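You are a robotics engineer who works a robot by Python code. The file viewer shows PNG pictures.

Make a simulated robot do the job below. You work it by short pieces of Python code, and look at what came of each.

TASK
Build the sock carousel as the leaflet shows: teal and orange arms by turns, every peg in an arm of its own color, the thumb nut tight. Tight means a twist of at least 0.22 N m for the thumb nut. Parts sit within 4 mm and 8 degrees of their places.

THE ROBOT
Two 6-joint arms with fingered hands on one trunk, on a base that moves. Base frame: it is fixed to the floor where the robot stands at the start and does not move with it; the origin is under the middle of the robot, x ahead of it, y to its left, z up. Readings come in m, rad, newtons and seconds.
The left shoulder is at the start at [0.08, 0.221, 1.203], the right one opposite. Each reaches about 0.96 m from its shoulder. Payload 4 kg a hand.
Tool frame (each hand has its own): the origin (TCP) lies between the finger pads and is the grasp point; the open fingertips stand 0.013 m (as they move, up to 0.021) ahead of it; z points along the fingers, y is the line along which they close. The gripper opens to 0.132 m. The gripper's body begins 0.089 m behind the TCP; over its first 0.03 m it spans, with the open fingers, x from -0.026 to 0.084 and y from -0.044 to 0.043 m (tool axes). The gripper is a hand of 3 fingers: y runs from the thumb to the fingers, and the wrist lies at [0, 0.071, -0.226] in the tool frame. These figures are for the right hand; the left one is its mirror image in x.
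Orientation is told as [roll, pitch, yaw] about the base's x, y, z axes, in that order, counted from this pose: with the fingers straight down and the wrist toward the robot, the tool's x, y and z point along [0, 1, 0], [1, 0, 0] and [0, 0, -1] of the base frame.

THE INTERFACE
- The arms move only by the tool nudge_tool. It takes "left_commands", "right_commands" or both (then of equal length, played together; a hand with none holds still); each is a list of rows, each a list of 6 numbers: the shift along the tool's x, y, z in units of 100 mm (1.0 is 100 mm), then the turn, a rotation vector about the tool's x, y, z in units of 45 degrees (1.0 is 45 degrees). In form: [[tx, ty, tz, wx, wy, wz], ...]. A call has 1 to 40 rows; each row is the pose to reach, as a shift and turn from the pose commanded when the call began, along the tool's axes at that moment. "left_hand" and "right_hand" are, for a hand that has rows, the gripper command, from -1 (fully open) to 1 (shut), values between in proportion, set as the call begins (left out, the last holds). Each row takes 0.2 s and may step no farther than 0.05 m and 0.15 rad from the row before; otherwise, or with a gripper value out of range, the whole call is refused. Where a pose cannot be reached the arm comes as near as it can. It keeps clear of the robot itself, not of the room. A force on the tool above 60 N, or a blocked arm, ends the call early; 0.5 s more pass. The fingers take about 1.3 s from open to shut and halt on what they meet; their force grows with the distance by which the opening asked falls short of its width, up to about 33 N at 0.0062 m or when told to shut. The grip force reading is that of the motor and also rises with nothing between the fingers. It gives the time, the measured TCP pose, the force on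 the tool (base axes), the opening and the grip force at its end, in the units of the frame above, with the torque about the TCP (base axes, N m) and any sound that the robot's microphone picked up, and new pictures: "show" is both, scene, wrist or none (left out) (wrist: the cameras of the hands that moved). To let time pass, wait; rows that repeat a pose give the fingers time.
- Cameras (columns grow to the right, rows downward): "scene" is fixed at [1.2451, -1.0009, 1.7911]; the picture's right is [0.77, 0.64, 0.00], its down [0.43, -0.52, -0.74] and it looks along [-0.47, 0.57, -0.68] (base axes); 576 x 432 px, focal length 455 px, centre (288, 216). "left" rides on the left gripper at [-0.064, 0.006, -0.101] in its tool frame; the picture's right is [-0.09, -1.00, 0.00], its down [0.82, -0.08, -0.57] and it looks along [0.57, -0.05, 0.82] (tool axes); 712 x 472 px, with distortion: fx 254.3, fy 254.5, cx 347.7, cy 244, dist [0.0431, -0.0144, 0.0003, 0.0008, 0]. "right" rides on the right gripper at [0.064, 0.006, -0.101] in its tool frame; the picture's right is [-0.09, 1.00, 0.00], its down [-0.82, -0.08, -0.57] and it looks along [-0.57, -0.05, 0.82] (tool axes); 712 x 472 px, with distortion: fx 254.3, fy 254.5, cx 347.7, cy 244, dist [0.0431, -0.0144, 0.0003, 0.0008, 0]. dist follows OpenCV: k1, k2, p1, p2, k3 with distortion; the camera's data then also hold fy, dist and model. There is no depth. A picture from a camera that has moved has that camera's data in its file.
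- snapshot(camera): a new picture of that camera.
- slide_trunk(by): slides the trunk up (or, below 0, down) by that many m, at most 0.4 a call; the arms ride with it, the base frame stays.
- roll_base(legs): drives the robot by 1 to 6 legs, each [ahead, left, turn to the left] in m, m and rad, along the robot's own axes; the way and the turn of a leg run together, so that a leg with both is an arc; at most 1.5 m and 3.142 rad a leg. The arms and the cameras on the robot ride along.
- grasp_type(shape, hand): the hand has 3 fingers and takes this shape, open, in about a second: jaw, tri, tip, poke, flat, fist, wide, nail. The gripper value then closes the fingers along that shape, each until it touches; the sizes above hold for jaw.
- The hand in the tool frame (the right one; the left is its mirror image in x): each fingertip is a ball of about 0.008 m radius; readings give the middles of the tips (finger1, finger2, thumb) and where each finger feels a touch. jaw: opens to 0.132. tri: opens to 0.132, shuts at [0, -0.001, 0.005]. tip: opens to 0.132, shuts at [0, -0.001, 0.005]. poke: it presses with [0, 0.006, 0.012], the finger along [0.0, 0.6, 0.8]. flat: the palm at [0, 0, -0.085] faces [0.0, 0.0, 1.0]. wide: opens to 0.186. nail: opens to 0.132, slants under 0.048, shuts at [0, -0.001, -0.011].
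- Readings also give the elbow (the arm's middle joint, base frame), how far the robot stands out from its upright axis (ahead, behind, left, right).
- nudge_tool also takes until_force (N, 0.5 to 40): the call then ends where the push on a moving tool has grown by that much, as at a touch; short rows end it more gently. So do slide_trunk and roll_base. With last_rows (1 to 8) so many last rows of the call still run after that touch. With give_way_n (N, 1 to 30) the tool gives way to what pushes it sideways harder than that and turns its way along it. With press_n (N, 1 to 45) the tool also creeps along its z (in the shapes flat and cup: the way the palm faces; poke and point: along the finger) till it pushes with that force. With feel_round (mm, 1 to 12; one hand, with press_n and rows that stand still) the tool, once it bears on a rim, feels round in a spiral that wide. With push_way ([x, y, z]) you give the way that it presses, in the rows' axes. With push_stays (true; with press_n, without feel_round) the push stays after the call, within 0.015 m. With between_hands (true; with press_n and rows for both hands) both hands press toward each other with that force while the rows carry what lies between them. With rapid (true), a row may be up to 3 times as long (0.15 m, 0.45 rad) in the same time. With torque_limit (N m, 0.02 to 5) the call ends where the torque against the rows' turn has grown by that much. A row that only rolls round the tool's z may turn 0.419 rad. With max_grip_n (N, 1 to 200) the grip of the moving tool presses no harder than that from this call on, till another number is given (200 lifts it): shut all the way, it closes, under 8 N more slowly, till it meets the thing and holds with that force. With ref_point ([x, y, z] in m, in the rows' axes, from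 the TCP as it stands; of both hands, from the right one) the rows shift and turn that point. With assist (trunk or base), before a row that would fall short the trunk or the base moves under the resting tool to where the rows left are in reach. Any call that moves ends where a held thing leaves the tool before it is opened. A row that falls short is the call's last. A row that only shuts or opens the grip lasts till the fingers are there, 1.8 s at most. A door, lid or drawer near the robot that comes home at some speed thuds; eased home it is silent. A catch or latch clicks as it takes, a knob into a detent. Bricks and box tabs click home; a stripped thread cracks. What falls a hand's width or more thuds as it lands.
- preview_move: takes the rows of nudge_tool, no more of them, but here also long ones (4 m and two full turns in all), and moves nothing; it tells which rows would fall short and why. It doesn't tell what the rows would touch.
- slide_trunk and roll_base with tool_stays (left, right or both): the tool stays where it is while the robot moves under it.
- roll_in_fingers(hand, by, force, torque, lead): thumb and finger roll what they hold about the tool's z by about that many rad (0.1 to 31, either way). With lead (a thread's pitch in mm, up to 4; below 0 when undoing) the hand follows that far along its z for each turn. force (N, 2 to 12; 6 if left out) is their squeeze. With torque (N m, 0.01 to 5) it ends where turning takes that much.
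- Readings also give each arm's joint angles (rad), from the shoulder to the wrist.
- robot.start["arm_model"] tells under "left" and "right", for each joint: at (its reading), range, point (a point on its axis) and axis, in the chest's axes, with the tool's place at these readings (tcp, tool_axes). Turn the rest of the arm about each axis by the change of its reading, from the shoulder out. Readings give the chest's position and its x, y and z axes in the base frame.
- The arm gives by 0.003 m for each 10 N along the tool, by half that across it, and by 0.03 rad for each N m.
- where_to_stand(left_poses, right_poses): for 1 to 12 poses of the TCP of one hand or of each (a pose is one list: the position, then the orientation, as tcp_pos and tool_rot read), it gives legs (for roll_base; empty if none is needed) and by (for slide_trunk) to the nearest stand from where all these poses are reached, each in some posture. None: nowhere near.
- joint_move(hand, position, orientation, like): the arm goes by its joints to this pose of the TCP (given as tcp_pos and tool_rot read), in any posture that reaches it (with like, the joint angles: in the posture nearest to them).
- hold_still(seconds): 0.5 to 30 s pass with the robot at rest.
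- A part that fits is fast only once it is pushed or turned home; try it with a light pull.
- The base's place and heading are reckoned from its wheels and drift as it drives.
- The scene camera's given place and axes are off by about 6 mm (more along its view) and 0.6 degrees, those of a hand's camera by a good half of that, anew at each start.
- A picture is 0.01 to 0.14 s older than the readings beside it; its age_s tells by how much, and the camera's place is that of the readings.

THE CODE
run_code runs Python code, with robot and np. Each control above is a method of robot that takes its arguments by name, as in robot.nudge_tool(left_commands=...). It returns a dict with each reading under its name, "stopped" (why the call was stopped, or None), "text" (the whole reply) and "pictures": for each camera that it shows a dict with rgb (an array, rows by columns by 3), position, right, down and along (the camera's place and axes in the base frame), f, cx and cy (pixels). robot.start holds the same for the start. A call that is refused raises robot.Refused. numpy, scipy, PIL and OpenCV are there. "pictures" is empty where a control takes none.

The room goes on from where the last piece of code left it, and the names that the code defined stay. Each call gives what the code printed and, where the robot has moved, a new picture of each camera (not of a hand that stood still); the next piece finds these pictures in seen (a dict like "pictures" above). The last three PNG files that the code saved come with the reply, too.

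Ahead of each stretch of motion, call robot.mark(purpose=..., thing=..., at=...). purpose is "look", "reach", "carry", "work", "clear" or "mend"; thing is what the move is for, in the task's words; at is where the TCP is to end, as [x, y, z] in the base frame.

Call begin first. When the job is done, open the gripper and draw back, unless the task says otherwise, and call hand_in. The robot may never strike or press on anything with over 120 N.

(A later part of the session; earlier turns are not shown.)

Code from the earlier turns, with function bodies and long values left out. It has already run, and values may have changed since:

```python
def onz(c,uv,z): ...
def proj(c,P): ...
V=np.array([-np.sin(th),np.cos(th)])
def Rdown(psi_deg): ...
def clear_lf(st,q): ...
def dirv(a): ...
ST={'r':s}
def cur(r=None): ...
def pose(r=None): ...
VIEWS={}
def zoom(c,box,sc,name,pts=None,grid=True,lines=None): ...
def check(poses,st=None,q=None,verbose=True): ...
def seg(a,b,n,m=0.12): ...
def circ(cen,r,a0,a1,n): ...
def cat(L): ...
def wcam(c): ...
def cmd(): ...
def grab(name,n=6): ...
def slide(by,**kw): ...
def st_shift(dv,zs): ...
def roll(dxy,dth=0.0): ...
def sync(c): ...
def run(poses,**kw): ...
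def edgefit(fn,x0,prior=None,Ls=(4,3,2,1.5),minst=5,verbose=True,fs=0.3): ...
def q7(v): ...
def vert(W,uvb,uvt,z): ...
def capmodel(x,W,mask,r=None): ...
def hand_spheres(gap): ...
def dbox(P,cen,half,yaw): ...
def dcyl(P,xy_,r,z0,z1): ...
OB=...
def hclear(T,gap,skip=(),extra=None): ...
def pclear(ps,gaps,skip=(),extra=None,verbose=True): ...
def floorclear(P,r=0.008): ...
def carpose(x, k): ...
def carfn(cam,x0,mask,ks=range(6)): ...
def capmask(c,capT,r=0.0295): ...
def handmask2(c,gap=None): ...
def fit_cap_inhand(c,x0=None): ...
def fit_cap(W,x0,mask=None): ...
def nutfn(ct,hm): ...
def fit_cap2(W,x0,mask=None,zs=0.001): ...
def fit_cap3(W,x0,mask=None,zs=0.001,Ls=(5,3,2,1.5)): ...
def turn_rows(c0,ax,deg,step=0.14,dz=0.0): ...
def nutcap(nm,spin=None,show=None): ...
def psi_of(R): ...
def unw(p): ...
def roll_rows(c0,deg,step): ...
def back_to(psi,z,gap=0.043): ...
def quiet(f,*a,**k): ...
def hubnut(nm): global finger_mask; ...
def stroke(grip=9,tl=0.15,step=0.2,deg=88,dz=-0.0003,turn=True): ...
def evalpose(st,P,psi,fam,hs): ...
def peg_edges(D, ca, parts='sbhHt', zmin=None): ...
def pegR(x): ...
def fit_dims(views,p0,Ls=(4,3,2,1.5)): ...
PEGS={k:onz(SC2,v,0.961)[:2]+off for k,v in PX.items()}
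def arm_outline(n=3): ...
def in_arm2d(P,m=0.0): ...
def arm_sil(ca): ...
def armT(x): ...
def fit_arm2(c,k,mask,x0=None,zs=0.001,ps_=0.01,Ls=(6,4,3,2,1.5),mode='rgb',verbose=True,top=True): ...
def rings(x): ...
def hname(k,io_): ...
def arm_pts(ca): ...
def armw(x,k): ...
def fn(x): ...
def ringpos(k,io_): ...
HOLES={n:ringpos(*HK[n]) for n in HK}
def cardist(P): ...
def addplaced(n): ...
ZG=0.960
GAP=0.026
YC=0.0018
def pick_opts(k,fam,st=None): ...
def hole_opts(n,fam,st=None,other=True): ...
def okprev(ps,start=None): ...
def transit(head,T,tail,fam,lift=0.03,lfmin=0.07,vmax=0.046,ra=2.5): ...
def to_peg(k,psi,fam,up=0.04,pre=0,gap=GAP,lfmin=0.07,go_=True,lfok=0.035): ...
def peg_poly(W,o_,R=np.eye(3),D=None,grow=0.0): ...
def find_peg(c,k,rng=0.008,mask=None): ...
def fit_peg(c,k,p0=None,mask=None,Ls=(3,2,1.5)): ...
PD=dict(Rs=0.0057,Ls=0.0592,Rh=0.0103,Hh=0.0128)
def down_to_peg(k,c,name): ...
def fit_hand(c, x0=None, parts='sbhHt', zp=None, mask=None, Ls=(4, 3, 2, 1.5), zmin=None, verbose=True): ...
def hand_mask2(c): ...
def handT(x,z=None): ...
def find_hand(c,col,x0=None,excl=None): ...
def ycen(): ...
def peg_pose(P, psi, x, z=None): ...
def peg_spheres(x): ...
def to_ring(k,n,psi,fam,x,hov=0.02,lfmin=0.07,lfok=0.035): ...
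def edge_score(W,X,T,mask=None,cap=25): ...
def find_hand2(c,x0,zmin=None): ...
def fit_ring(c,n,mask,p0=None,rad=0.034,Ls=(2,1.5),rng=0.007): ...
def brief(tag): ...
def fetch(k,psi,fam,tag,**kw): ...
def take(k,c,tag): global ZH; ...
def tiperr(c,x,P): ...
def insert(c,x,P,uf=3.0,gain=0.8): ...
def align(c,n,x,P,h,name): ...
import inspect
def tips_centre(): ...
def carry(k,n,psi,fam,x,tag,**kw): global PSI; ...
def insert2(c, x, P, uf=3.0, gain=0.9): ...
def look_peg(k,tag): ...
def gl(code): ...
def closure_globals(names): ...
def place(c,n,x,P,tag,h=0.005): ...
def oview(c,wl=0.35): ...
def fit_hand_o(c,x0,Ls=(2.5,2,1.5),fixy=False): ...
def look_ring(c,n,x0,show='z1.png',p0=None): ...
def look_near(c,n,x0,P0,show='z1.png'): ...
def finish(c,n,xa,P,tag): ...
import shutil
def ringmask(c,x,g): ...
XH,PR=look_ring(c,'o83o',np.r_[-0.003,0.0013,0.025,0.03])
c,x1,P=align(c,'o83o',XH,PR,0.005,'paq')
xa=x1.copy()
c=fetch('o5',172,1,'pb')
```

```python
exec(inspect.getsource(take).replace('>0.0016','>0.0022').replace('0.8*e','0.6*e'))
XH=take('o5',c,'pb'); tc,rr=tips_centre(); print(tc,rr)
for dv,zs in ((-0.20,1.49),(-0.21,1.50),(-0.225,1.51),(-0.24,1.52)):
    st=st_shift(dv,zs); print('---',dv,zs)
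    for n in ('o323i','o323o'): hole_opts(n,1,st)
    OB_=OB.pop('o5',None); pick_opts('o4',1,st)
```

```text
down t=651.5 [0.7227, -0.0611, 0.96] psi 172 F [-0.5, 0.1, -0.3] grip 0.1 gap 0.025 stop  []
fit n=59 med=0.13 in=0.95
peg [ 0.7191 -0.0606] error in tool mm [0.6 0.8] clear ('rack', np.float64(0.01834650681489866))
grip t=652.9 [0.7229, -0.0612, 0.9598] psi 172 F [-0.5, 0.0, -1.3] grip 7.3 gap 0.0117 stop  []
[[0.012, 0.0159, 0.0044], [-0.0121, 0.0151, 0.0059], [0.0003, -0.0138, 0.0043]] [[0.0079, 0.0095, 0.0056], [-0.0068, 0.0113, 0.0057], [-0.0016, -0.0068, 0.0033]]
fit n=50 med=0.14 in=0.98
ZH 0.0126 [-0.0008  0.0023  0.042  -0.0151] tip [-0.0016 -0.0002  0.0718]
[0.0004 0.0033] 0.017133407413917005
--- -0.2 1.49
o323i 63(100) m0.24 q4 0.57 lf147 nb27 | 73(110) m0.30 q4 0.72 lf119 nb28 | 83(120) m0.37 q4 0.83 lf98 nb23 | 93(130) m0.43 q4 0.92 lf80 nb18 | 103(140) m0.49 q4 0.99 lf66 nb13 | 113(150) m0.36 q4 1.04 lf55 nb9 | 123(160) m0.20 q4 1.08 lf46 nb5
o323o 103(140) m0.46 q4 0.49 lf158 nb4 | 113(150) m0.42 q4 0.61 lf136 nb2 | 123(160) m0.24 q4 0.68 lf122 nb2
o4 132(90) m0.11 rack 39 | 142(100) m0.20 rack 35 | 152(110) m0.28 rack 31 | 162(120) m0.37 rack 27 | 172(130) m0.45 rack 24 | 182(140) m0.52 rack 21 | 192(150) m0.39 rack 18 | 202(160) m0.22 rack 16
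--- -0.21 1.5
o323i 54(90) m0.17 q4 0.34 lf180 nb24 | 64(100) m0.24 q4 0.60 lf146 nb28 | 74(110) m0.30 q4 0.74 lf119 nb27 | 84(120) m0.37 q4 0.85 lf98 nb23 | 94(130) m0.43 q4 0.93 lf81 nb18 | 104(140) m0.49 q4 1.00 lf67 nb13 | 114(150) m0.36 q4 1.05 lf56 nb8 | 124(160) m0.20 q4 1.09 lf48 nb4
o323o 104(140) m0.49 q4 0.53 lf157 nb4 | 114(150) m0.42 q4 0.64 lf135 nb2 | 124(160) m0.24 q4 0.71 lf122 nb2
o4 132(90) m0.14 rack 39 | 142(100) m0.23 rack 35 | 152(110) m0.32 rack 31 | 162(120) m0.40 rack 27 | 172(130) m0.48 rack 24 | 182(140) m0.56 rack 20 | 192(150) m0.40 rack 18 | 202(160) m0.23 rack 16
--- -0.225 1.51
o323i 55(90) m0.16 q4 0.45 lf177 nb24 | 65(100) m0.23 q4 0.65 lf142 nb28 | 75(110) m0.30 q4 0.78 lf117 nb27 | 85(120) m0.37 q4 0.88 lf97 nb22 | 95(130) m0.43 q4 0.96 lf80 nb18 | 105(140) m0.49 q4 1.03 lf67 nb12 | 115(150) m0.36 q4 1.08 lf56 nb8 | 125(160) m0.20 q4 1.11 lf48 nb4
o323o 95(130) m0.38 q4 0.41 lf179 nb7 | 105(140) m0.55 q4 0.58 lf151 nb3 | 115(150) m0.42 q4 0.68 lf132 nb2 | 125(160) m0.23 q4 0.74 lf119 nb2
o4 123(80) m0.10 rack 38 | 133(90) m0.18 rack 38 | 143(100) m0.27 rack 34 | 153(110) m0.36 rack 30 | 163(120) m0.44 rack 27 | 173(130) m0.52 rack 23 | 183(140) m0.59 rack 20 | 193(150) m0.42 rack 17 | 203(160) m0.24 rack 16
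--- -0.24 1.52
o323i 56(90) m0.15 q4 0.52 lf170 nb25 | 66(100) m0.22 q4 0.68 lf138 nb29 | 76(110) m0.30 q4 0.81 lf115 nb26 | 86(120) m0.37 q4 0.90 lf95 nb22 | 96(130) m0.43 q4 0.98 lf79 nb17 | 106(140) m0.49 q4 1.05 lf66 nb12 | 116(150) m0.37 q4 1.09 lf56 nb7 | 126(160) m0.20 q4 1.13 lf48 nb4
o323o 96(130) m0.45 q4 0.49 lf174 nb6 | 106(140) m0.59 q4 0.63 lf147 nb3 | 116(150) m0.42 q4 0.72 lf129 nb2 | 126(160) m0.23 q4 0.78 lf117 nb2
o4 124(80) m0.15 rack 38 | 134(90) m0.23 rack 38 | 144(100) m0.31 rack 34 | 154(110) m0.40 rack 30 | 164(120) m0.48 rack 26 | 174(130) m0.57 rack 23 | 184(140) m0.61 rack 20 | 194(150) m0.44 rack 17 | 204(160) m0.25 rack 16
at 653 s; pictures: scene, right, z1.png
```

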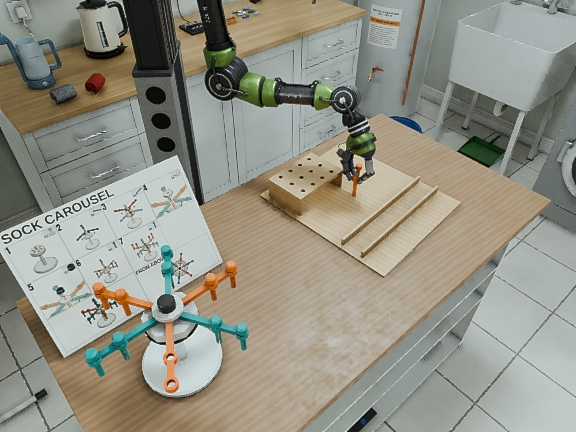

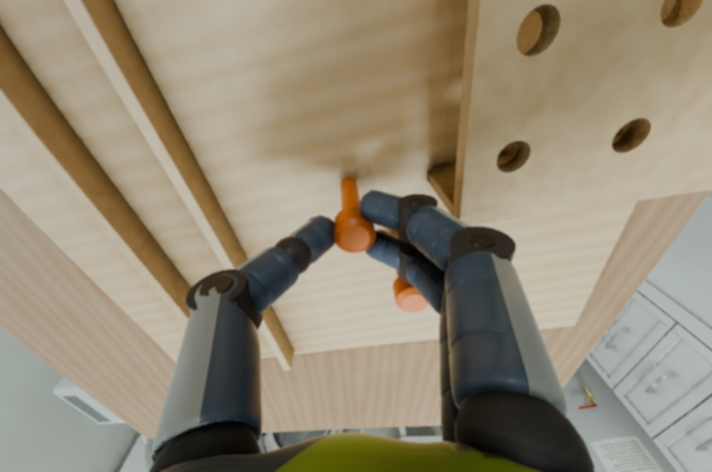

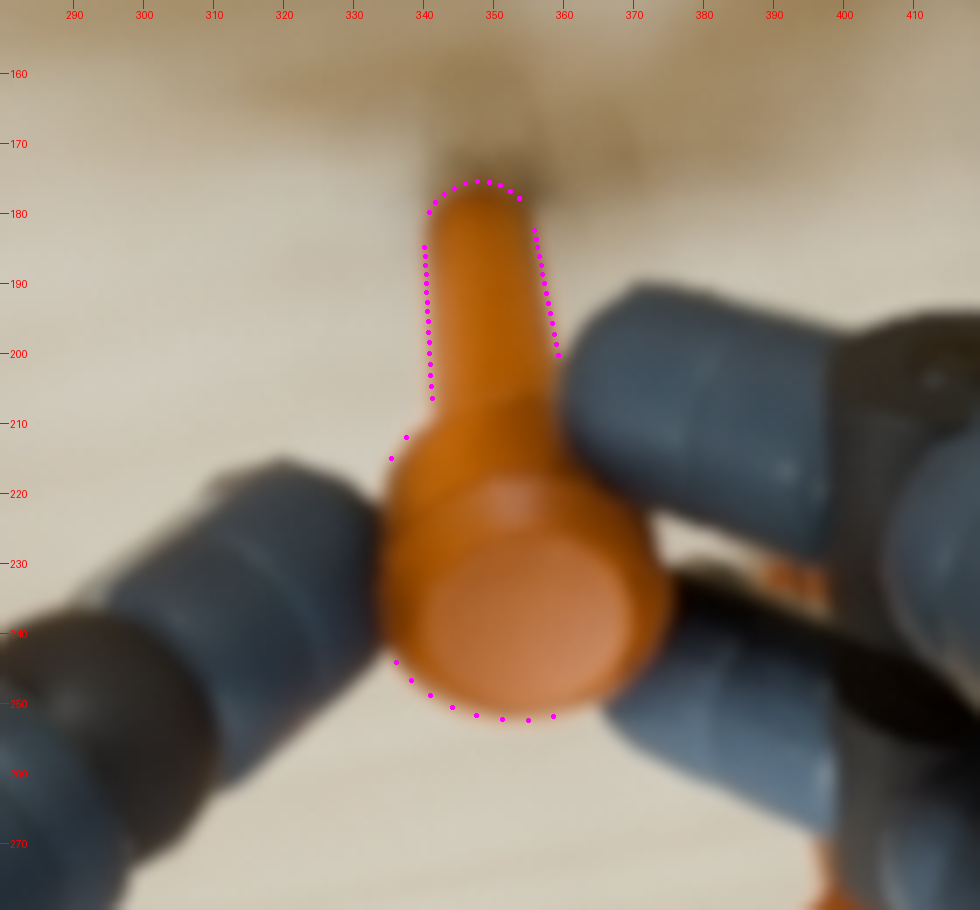

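```python
DV=-0.225; st0=cur(); DZ=1.51-st0[0][2]; PSI=112; n='o323o'; HOLES['o323o']+=[-0.001,0.001,0]; HOLES['o323i']+=[-0.001,0.001,0]
x=np.r_[-0.0008,0.002,0.03,0.0]; T=peg_pose(HOLES[n]+[0,0,0.020],PSI,x); sh3=np.r_[DV*V,0]; T1=(T[0]-sh3-[0,0,DZ],T[1]); c0=cmd()
ps=transit([(c0[0]+[0,0,0.105],c0[1])],(T1[0]+[0,0,0.002],T1[1]),[T1],1,lift=0.04,ra=3)
ex=peg_spheres(x); cl=pclear(ps,(0.013,),extra=ex,verbose=False); print(len(ps),[(a,round(b*1e3)) for a,b in cl]); em,mm,lf,q=check(ps)
for f_ in np.linspace(0,1,6): print('roll',hclear((T1[0]+f_*sh3,T1[1]),0.013,extra=ex)[0],'lf %.3f'%clear_lf(st_shift(DV*f_,st0[0][2]),q))
print('end',hclear(T,0.013,extra=ex)[0],'lf %.3f'%clear_lf(st_shift(DV,1.51),q))
assert min(v for _,v in cl[3:])>0.010 and lf>0.05 and len(ps)<=40 and okprev(ps)
robot.mark(purpose='carry',thing='orange peg into its ring',at=[float(v) for v in T[0]-[0,0,0.02+PD['Ls']]])
quiet(run,ps); brief('high')
r=quiet(roll,DV*V); print(r['robot x, y, heading'],r['stopped'],((pose()[0]-cmd()[0])*1e3).round(1)); assert not r['stopped']
r=quiet(slide,DZ); brief('slid'); print(r['chest position'])
c=grab('pbp'); sync(c); print(tips_centre()); print('tip-map',(tiperr(c,x,HOLES[n])[0]*1e3).round(1))
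XH,PR=look_ring(c,n,np.r_[tips_centre()[0][0],x[1:]])
```

```text
20 [('tray', 7), ('tray', 30), ('o4', 42), ('o4', 67), ('o4', 112), ('tray', 152), ('tray', 171), ('tray', 189), ('tray', 204), ('tray', 218), ('tray', 231), ('table', 246), ('table', 253), ('po83o', 254), ('po83o', 225), ('pt23o', 185), ('pt23o', 145), ('pt23o', 114), ('pt23o', 98), ('pt23o', 92)]
check n=20 err=0.0000 margin=0.38 leaflet=0.204 dq=0.12 qend=[ 1.32  1.01  0.8  -0.39 -1.27 -2.5 ]
roll ('pt23o', np.float64(0.0922133268916504)) lf 0.228
roll ('pt23o', np.float64(0.06890878131044366)) lf 0.214
roll ('pt23o', np.float64(0.06555127618747975)) lf 0.207
roll ('pt23i', np.float64(0.07694706945915396)) lf 0.207
roll ('car', np.float64(0.08744565265436366)) lf 0.207
roll ('car', np.float64(0.0814999999999999)) lf 0.207
end ('car', np.float64(0.020999999999999915)) lf 0.153
high t=657.9 [0.8983, -0.6244, 1.2205] psi 112 F [-0.8, 0.3, -0.6] grip 7.0 gap 0.012 stop  []
[0.054, -0.3164, 0.765] None [ 0.7 -0.4  1.4]
slid t=661.8 [0.8635, -0.842, 1.1599] psi 112 F [-0.2, 0.3, -1.6] grip 6.6 gap 0.012 stop  []
[0.0569, -0.3173, 1.508]
sync [-0.5 -1.4 -0.5]
(array([-0.0006,  0.0029]), np.float64(0.01673856551308926))
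tip-map [ 2.   2.7 19.5]
starts [array([-0.001 ,  0.0019,  0.0246, -0.0102]), array([-0.0011,  0.002 ,  0.028 , -0.0101]), array([-0.001 ,  0.0019,  0.0249, -0.0108])]
fit n=43 med=0.19 in=0.91
fit n=71 med=0.24 in=0.92
peg [-0.0011  0.0019  0.0264 -0.0105] lean [-7. -7.] ring-map mm [ 2.3 -1.5] tip-ring mm [ 0.4  4.6 19.5]
at 662 s; pictures: scene, right, left, z1.png
```

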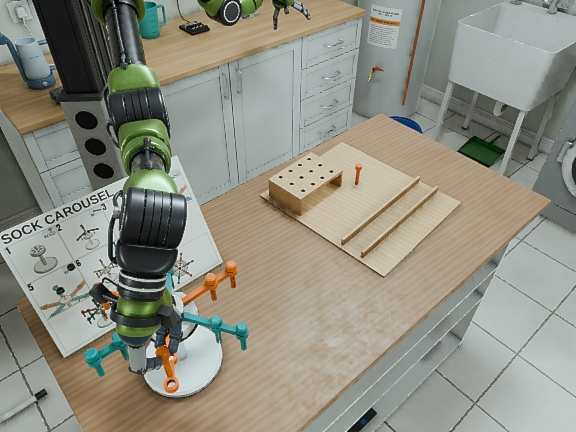

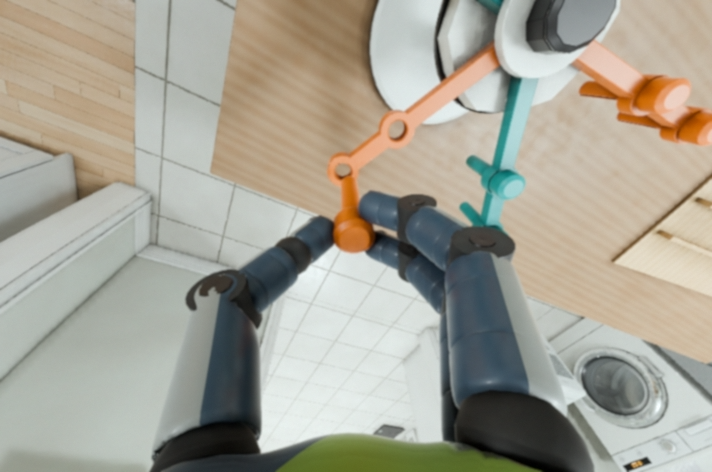

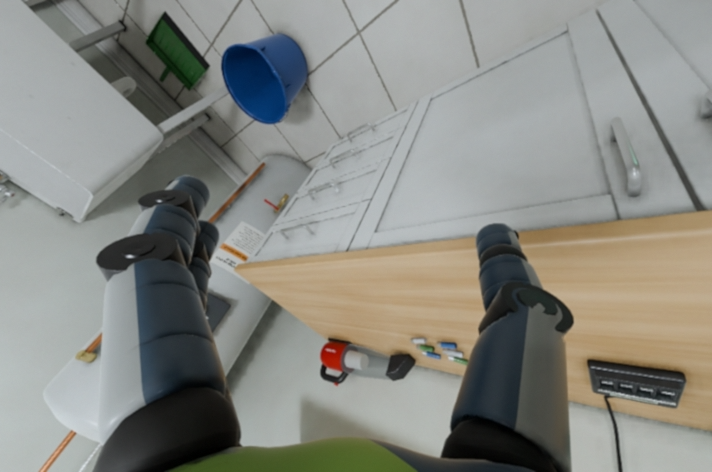

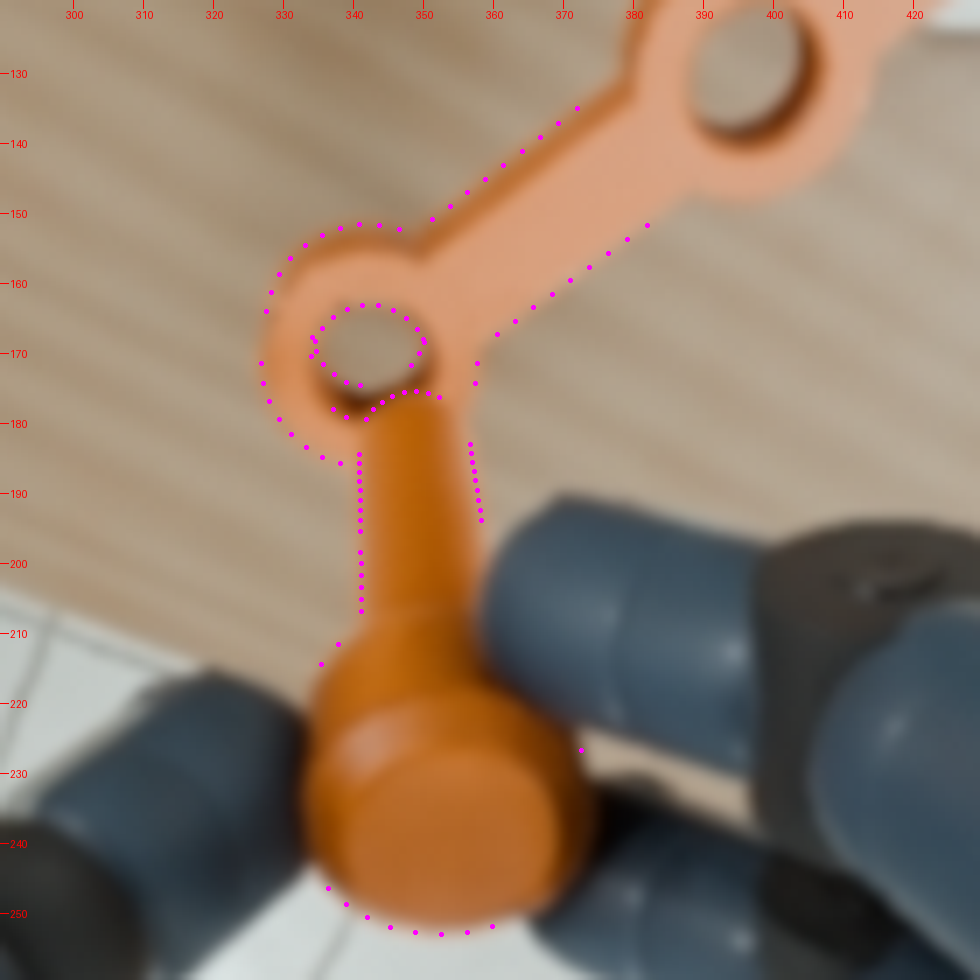

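```python
Po=fit_ring(oview(c),'o323i',ringmask(c,XH,0.0015)); print(((Po-HOLES['o323i'])*1e3).round(1))
if np.linalg.norm(Po-HOLES['o323i'])<0.006: HOLES['o323i']=Po
place(c,'o323o',XH,PR,'pb')
```

```text
fit n=100 med=0.21 in=0.89
[ 1.8 -1.2  0. ]
near t=662.9 [0.8649, -0.8458, 1.1471] psi 112 F [0.0, 0.6, 0.0] grip 7.2 gap 0.012 stop  []
starts [array([-0.0011,  0.002 ,  0.032 , -0.0192]), array([-0.0011,  0.0022,  0.0025,  0.0002]), array([-0.0011,  0.002 ,  0.0319, -0.0193])]
fit n=37 med=0.18 in=0.86
fit n=62 med=0.25 in=0.89
peg [-0.0011  0.0021  0.0341 -0.0105] lean [-0.  5.] ring moved mm [-0.1 -0.3] tip-ring mm [-0.   0.1  5. ]
shift mm [ 0.  -0.4 -0. ] turn [ 0.003 -0.001 -0.002]
insert t=667.8 [0.8641, -0.8458, 1.0814] psi 112 F [-0.6, -0.3, 1.1] grip 7.2 gap 0.011 stop stopped in row 19 (right hand): the forc []
head underside above ring mm -0.2
at 668 s; pictures: scene, right, z1.png, z2.png
```

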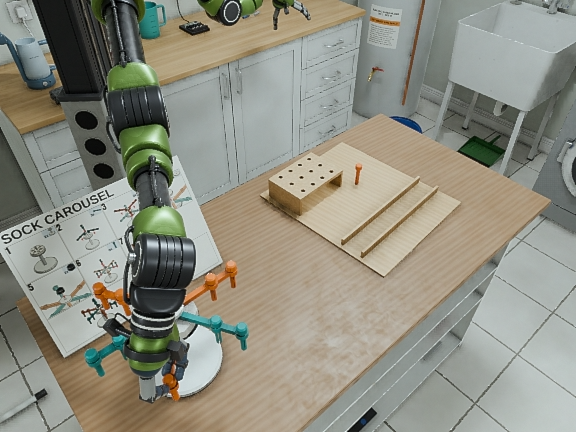

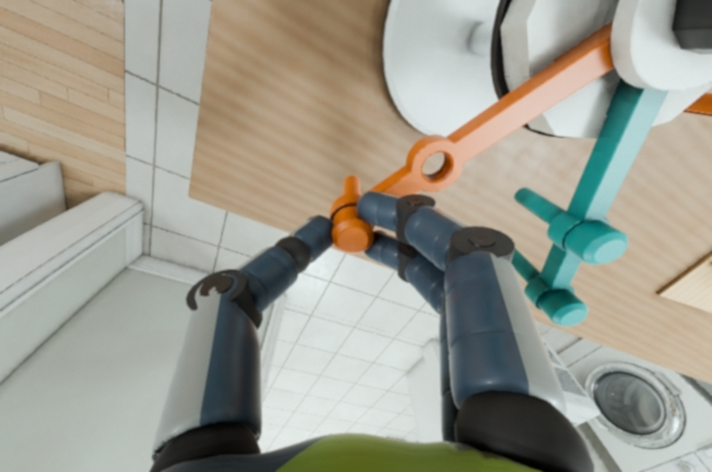

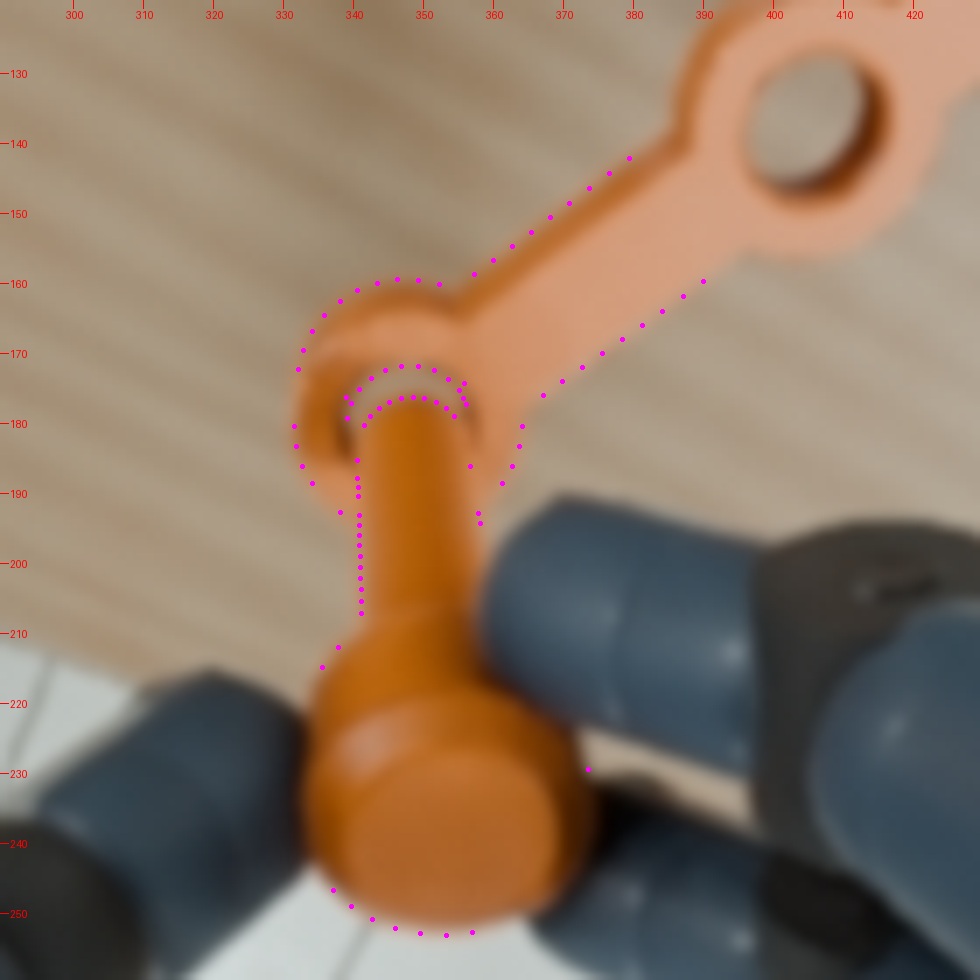

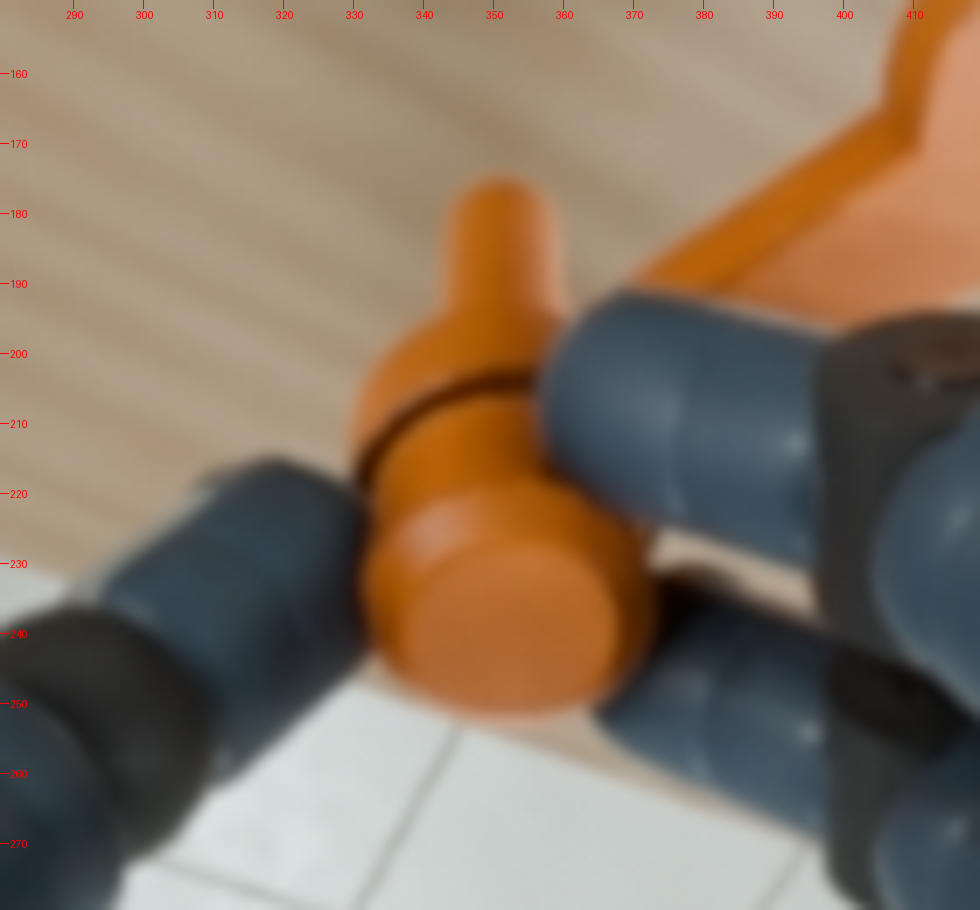

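```python
pick_opts('o4',1); hole_opts('o323i',1)
c=fetch('o4',148,1,'pc',lfmin=0.09)
```

```text
o4 124(80) m0.09 rack 38 | 134(90) m0.17 rack 38 | 144(100) m0.26 rack 34 | 154(110) m0.35 rack 30 | 164(120) m0.44 rack 27 | 174(130) m0.52 rack 23 | 184(140) m0.59 rack 20 | 194(150) m0.42 rack 17 | 204(160) m0.24 rack 16
o323i 55(90) m0.15 q4 0.49 lf170 nb25 | 65(100) m0.22 q4 0.67 lf138 nb29 | 75(110) m0.29 q4 0.80 lf114 nb27 | 85(120) m0.36 q4 0.89 lf94 nb23 | 95(130) m0.43 q4 0.98 lf78 nb18 | 105(140) m0.48 q4 1.04 lf64 nb13 | 115(150) m0.36 q4 1.09 lf54 nb8 | 125(160) m0.20 q4 1.12 lf46 nb5
rows 26 min clear ('o4', np.float64(0.023307993931002337))
check n=26 err=0.0000 margin=0.37 leaflet=0.095 dq=0.09 qend=[-0.12  0.6   1.08 -0.69 -1.57 -1.74]
hover t=675.0 [0.7003, -0.008, 0.9948] psi 148 F [1.3, 0.7, 0.6] grip 0.0 gap 0.0251 stop  []
fit n=60 med=0.10 in=1.00
peg [ 0.6962 -0.007 ] vs map mm [-1.2  0.6]
at 675 s; pictures: scene, right, z2.png
```

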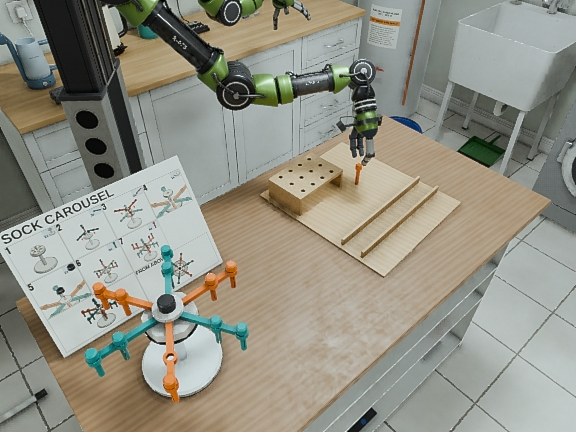

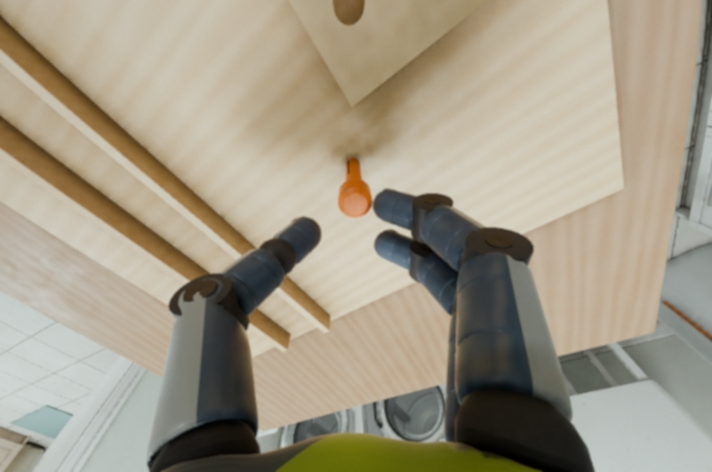

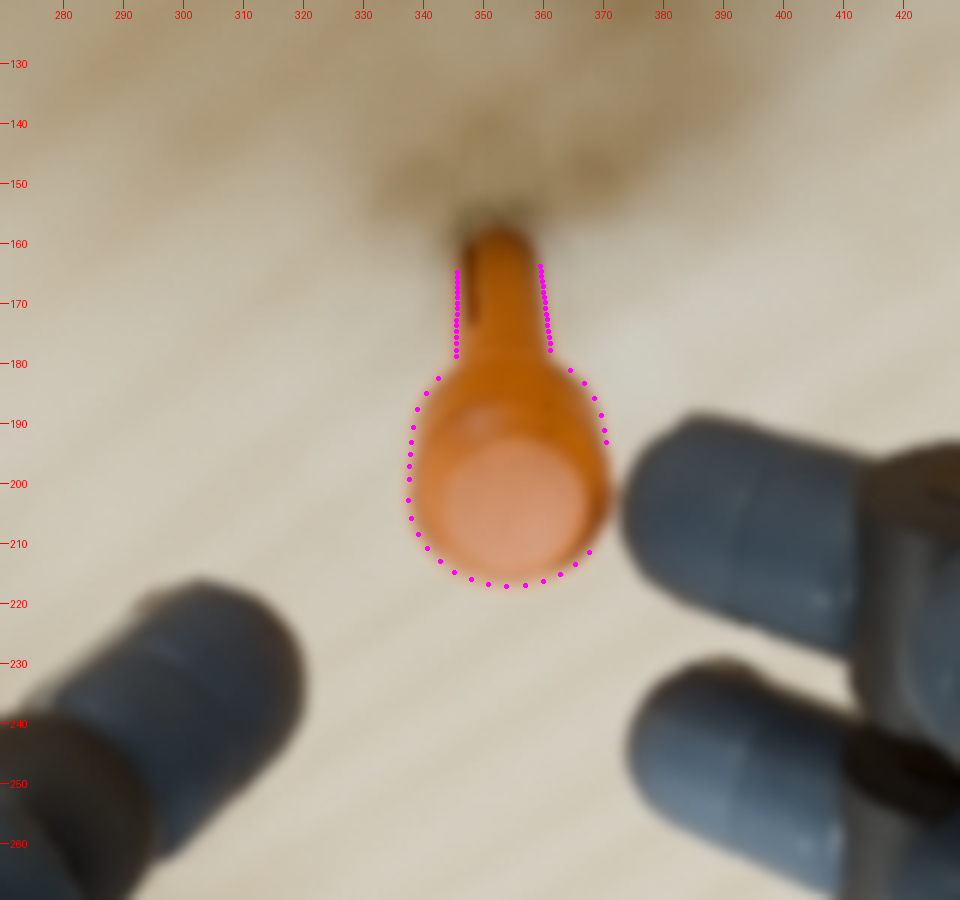

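```python
XH=take('o4',c,'pc'); tc,rr=tips_centre(); print(tc,rr)
shutil.copy('z1.png','z2.png')
assert len(ST['r']['right_touch'])==3 and 0.016<rr<0.0185 and np.abs(tc-[0,0.0015]).max()<0.0033 and abs(XH[2])<0.08
c,XH,PR=carry('o4','o323i',78,1,XH,'pc',lfmin=0.09)
```

```text
down t=676.4 [0.6966, -0.0073, 0.9585] psi 148 F [-0.3, 0.2, 0.8] grip 0.1 gap 0.0251 stop  []
fit n=66 med=0.16 in=1.00
peg [ 0.6962 -0.0077] error in tool mm [ 0.6 -0.4] clear ('rack', np.float64(0.0329304171240041))
grip t=677.8 [0.6968, -0.0073, 0.9586] psi 148 F [-0.5, 0.5, 0.2] grip 5.5 gap 0.0107 stop  []
[[0.0123, 0.0146, 0.0057], [-0.012, 0.0145, 0.0046], [-0.0002, -0.0135, 0.004]] [[0.0067, 0.0098, 0.0052], [-0.0067, 0.0112, 0.0056], [-0.0005, -0.0065, 0.0051]]
fit n=45 med=0.14 in=0.96
ZH 0.0118 [-0.0003  0.0022  0.0397  0.0001] tip [-0.0003 -0.0002  0.0709]
[0.0002 0.0032] 0.01665842175005334
rows 26 first [('tray', 8), ('tray', 31), ('rack', 44), ('rack', 65), ('rack', 91)] min clear ('car', np.float64(0.014999999999999908))
check n=26 err=0.0001 margin=0.29 leaflet=0.090 dq=0.10 qend=[ 1.28  0.93  0.95 -0.64 -1.62 -2.  ]
hover t=679.9 [0.7848, -0.0943, 1.1021] psi 138 F [-0.3, -0.2, 0.0] grip 3.0 gap 0.0 stop stopped in row 9 (right hand): the held  [('heard', 'thud')]
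tips centre mm [0.1 4.7] 12.0
starts [array([ 0.0006,  0.0015, -0.0313,  0.0086]), array([-0.0001,  0.0028,  0.0663,  0.0022]), array([-0.0012,  0.0027,  0.076 ,  0.0389])]
fit n=10 med=0.12 in=0.70
numpy/_core/fromnumeric.py:3860: RuntimeWarning: Mean of empty slice.
  return _methods._mean(a, axis=axis, dtype=dtype,
numpy/_core/_methods.py:144: RuntimeWarning: invalid value encountered in scalar divide
  ret = ret.dtype.type(ret / rcount)
fit n=0 med=nan in=nan
peg [-0.0006  0.0033  0.1009  0.0435] lean [-105.   45.] ring-map mm [7. 7.] tip-ring mm [-42.4 712.9 -38.2]
at 681 s; pictures: scene, right, z2.png, z1.png
```

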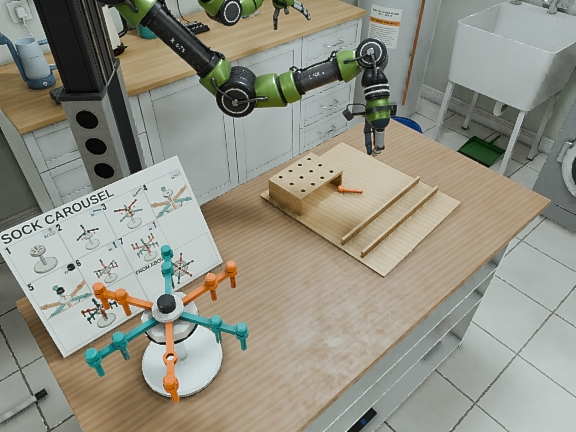

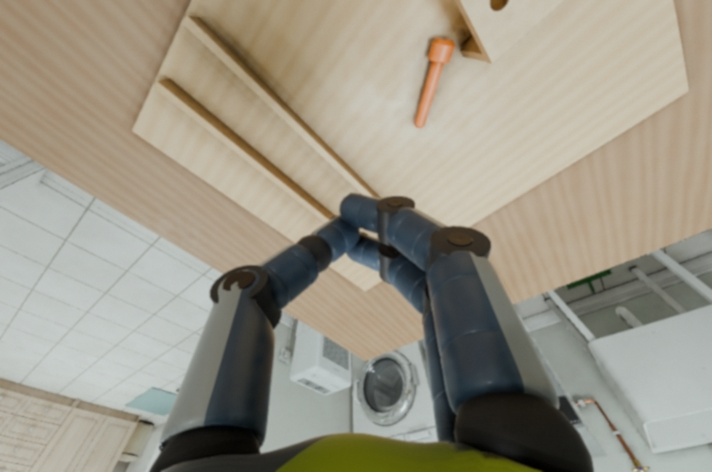

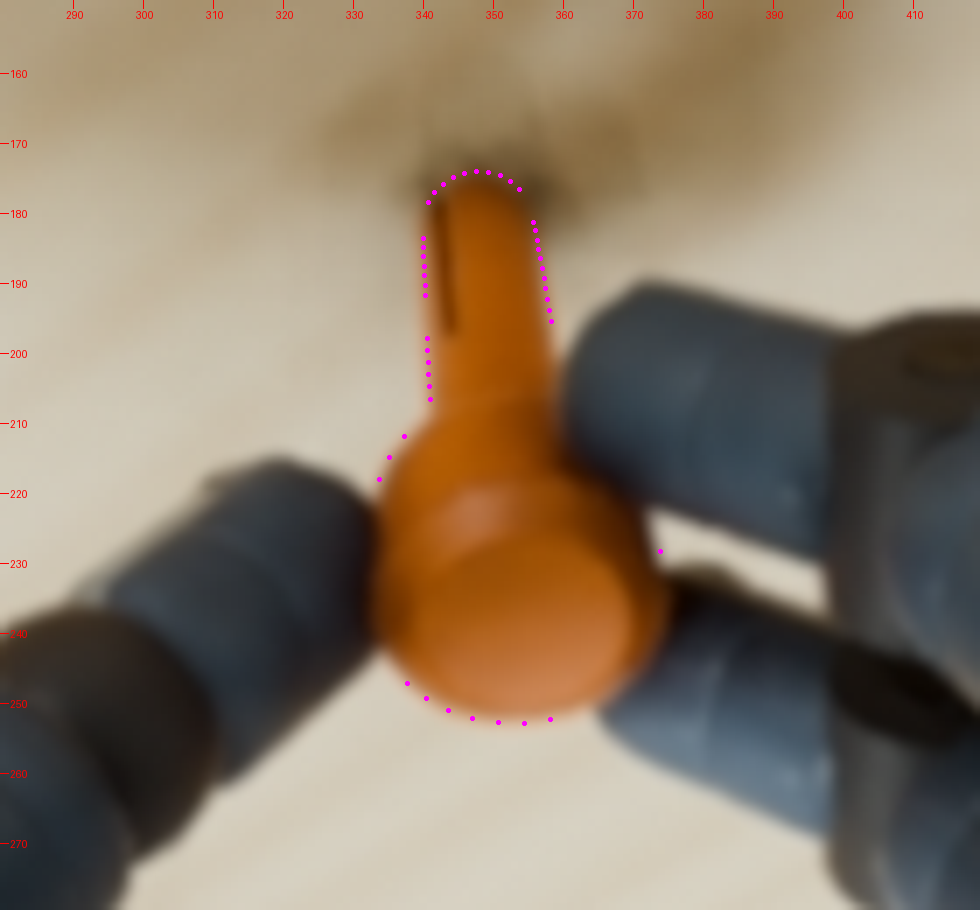

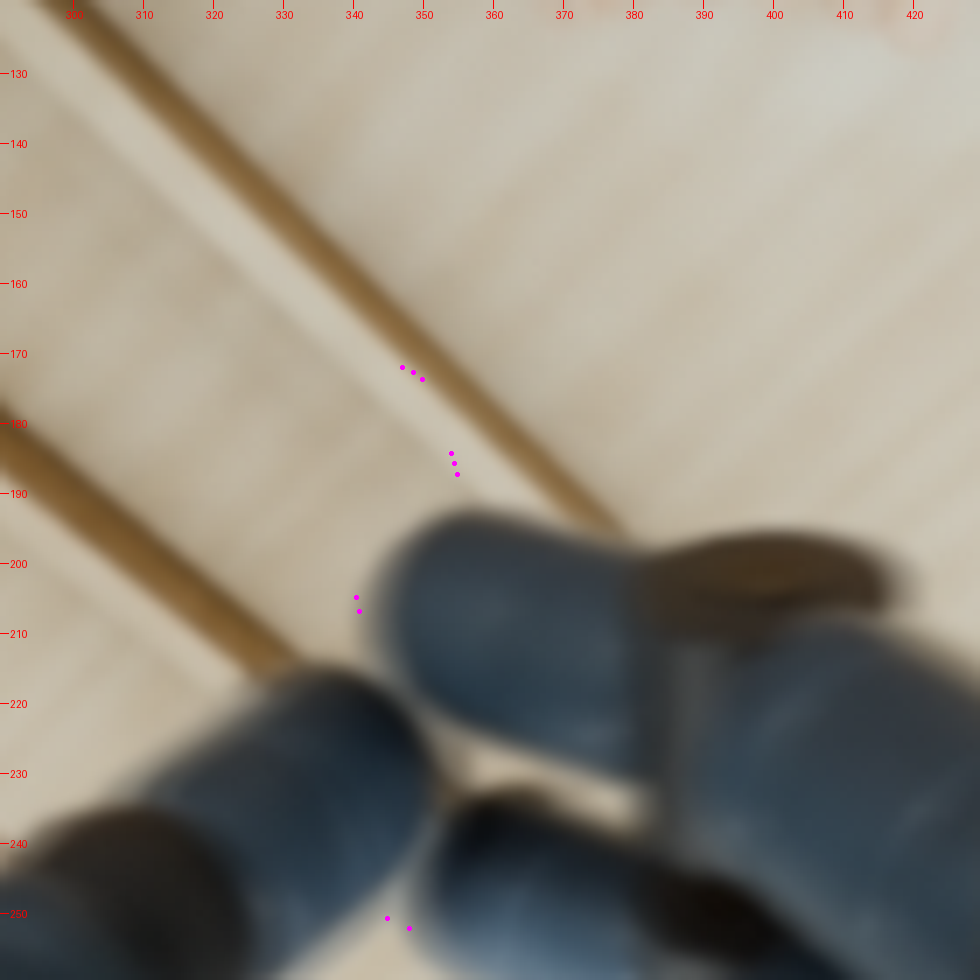

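```python
print(ST['r']['stopped']); print(cmd()[0],pose()[0],ST['r']['right_joint angles'],ST['r']['right_tool_rot'])
c=grab('drop'); sync(c); W=wcam(c)
zoom(c,(380,0,540,150),6,'z1.png')
cs_=robot.snapshot(camera='scene')['pictures']['scene']; zoom(cs_,(260,140,420,260),6,'z2.png')
print(list(OB.keys())); print(PD)
```

```text
stopped in row 9 (right hand): the held thing left the tool; the commanded pose is now the measured one
[ 0.7842 -0.0951  1.1013] [ 0.7848 -0.0943  1.1021] [0.091, 0.627, 0.0, 1.351, -0.688, -1.721, -1.899] [-0.079, 0.006, 2.402]
sync [0.2 0.2 0.7]
['table', 'rack', 'tray', 'leaf', 'car', 'pt23o', 'pt23i', 'pt263o', 'pt263i', 'pt143i', 'pt143o', 'po203o', 'po203i', 'po83i', 'po83o', 'po323o']
{'Rs': 0.0057, 'Ls': 0.0592, 'Rh': 0.0103, 'Hh': 0.0128}
at 681 s; pictures: z1.png, z2.png
```

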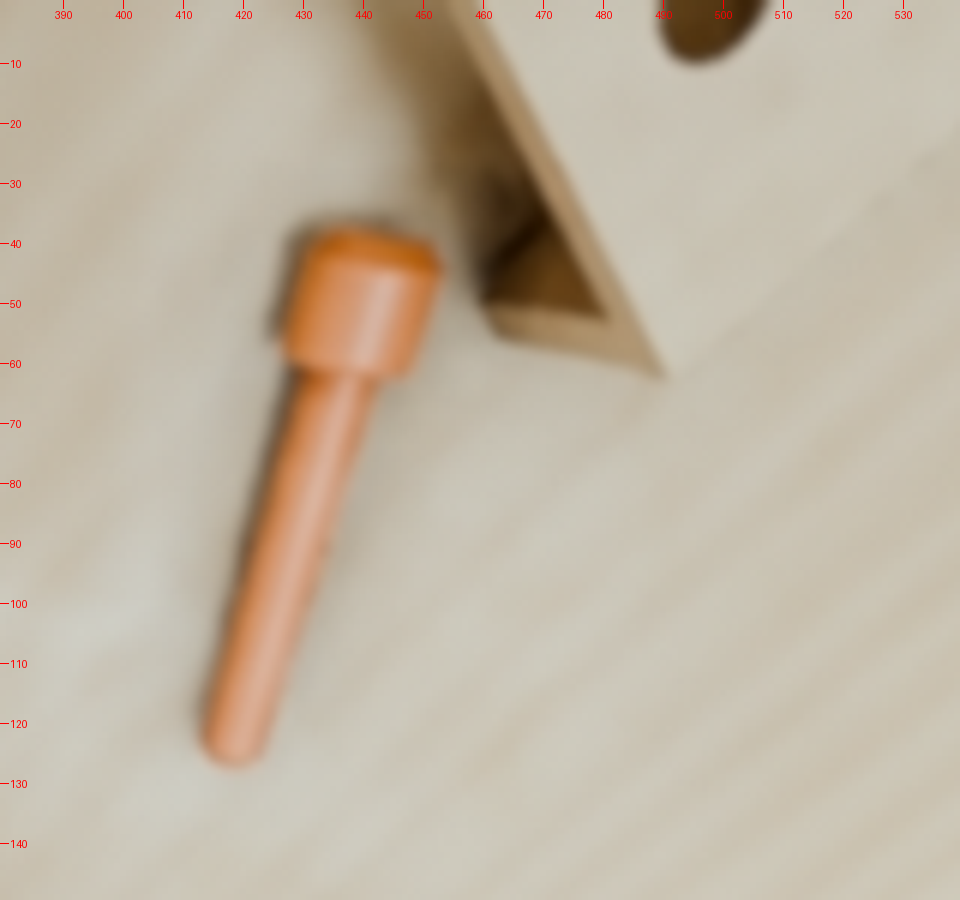

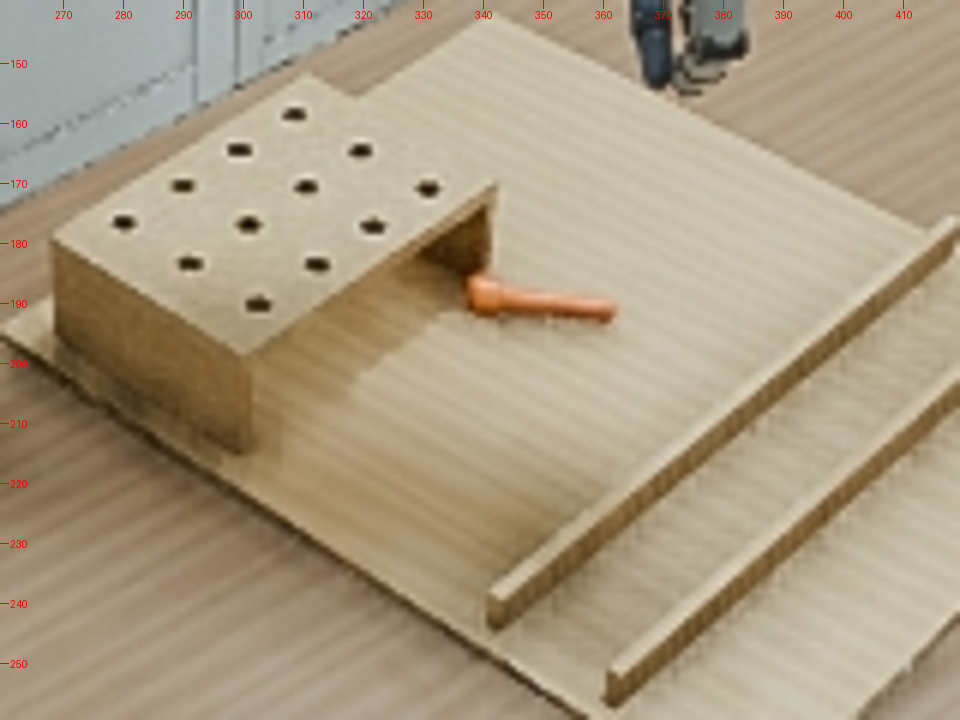

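```python
TRAY=0.8885; TL=np.arctan2(PD['Rh']-PD['Rs'],PD['Ls'])
def lyT(y):
    h=np.array([np.cos(y[2])*np.cos(TL),np.sin(y[2])*np.cos(TL),np.sin(TL)]); s_=np.array([-np.sin(y[2]),np.cos(y[2]),0]); return np.r_[y[0],y[1],TRAY+PD['Rh']*np.cos(TL)],np.c_[s_,np.cross(h,s_),h]
def side_edges(ca):
    a0=np.degrees(np.arctan2(ca[1],ca[0])); d=np.hypot(ca[0],ca[1]); L=[]
    for Rr,z0,z1,n_ in ((PD['Rs'],-PD['Ls']+0.004,-0.005,18),(PD['Rh'],0.002,0.011,6)):
        sp=np.degrees(np.arccos(Rr/d))
        for sg in (1,-1):
            e=dirv(a0+sg*sp)*Rr; L.append(seg(e+[0,0,z0],e+[0,0,z1],n_,0.0))
    # tip: the half of the end circle that is on the outline
    aa=a0 if ca[2]>-PD['Ls'] else a0+180
    L.append(circ([0,0,-PD['Ls']],PD['Rs']*0.95,aa-45,aa+45,8))
    ah=a0 if ca[2]>0 else a0+180
    for lo,hi in ((45,75),(-75,-45)): L.append(circ([0,0,0],PD['Rh'],ah+lo,ah+hi,3))
    return cat(L)
def fit_lying(c,y0,mask=None,Ls=(4,3,2,1.5)):
    W=wcam(oview(c,0.0)); o_,R=lyT(y0); X,T=side_edges(R.T@(W['position']-o_))
    def fn(y):
        o_,R=lyT(y); return [(W,X@R.T+o_,T@R.T,mask)]
    return edgefit(fn,y0,Ls=Ls)
a=onz(W,(436.5,61),TRAY+0.0103); b=onz(W,(418.5,124),TRAY+0.0057); print(a,b,np.linalg.norm(a-b))
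LY=fit_lying(c,np.r_[a[:2],np.arctan2(*(a-b)[[1,0]])]); print(LY,np.degrees(LY[2])); o_,R=lyT(LY); print('tip',o_-R[:,2]*PD['Ls'],'top',o_+R[:,2]*0.016)
zoom(c,(380,0,540,150),6,'z1.png',pts=np.r_[ST['used'],proj(W,np.array([o_+R[:,2]*t for t in (0.0128,0.016,0.018)]))])
print('rack top corner',onz(W,(491,62.5),0.953),'edge',onz(W,(459,0),0.953),'foot',onz(W,(462,56),TRAY),onz(W,(459,50),TRAY))
print('rail',[np.round(onz(W,uv,0.905),3) for uv in ((190,15),(378,195))])
cb=VIEWS['pbc']; Wb=wcam(cb); zoom(cb,(420,0,712,230),3.3,'z2.png')
```

```text
[ 0.6879 -0.0673  0.8988] [ 0.7337 -0.0335  0.8942] 0.057071829094282434
fit n=48 med=0.22 in=0.96
[ 0.687  -0.0674 -2.5178] -144.259584870667
tip [ 0.7349 -0.0329  0.8942] top [ 0.6741 -0.0767  0.9   ]
rack top corner [ 0.6674 -0.0487  0.953 ] edge [ 0.6647 -0.0986  0.953 ] foot [ 0.6678 -0.0493  0.8885] [ 0.6672 -0.0556  0.8885]
rail [array([ 0.812, -0.251,  0.905]), array([ 0.821, -0.008,  0.905])]
at 681 s; pictures: z1.png, z2.png
```

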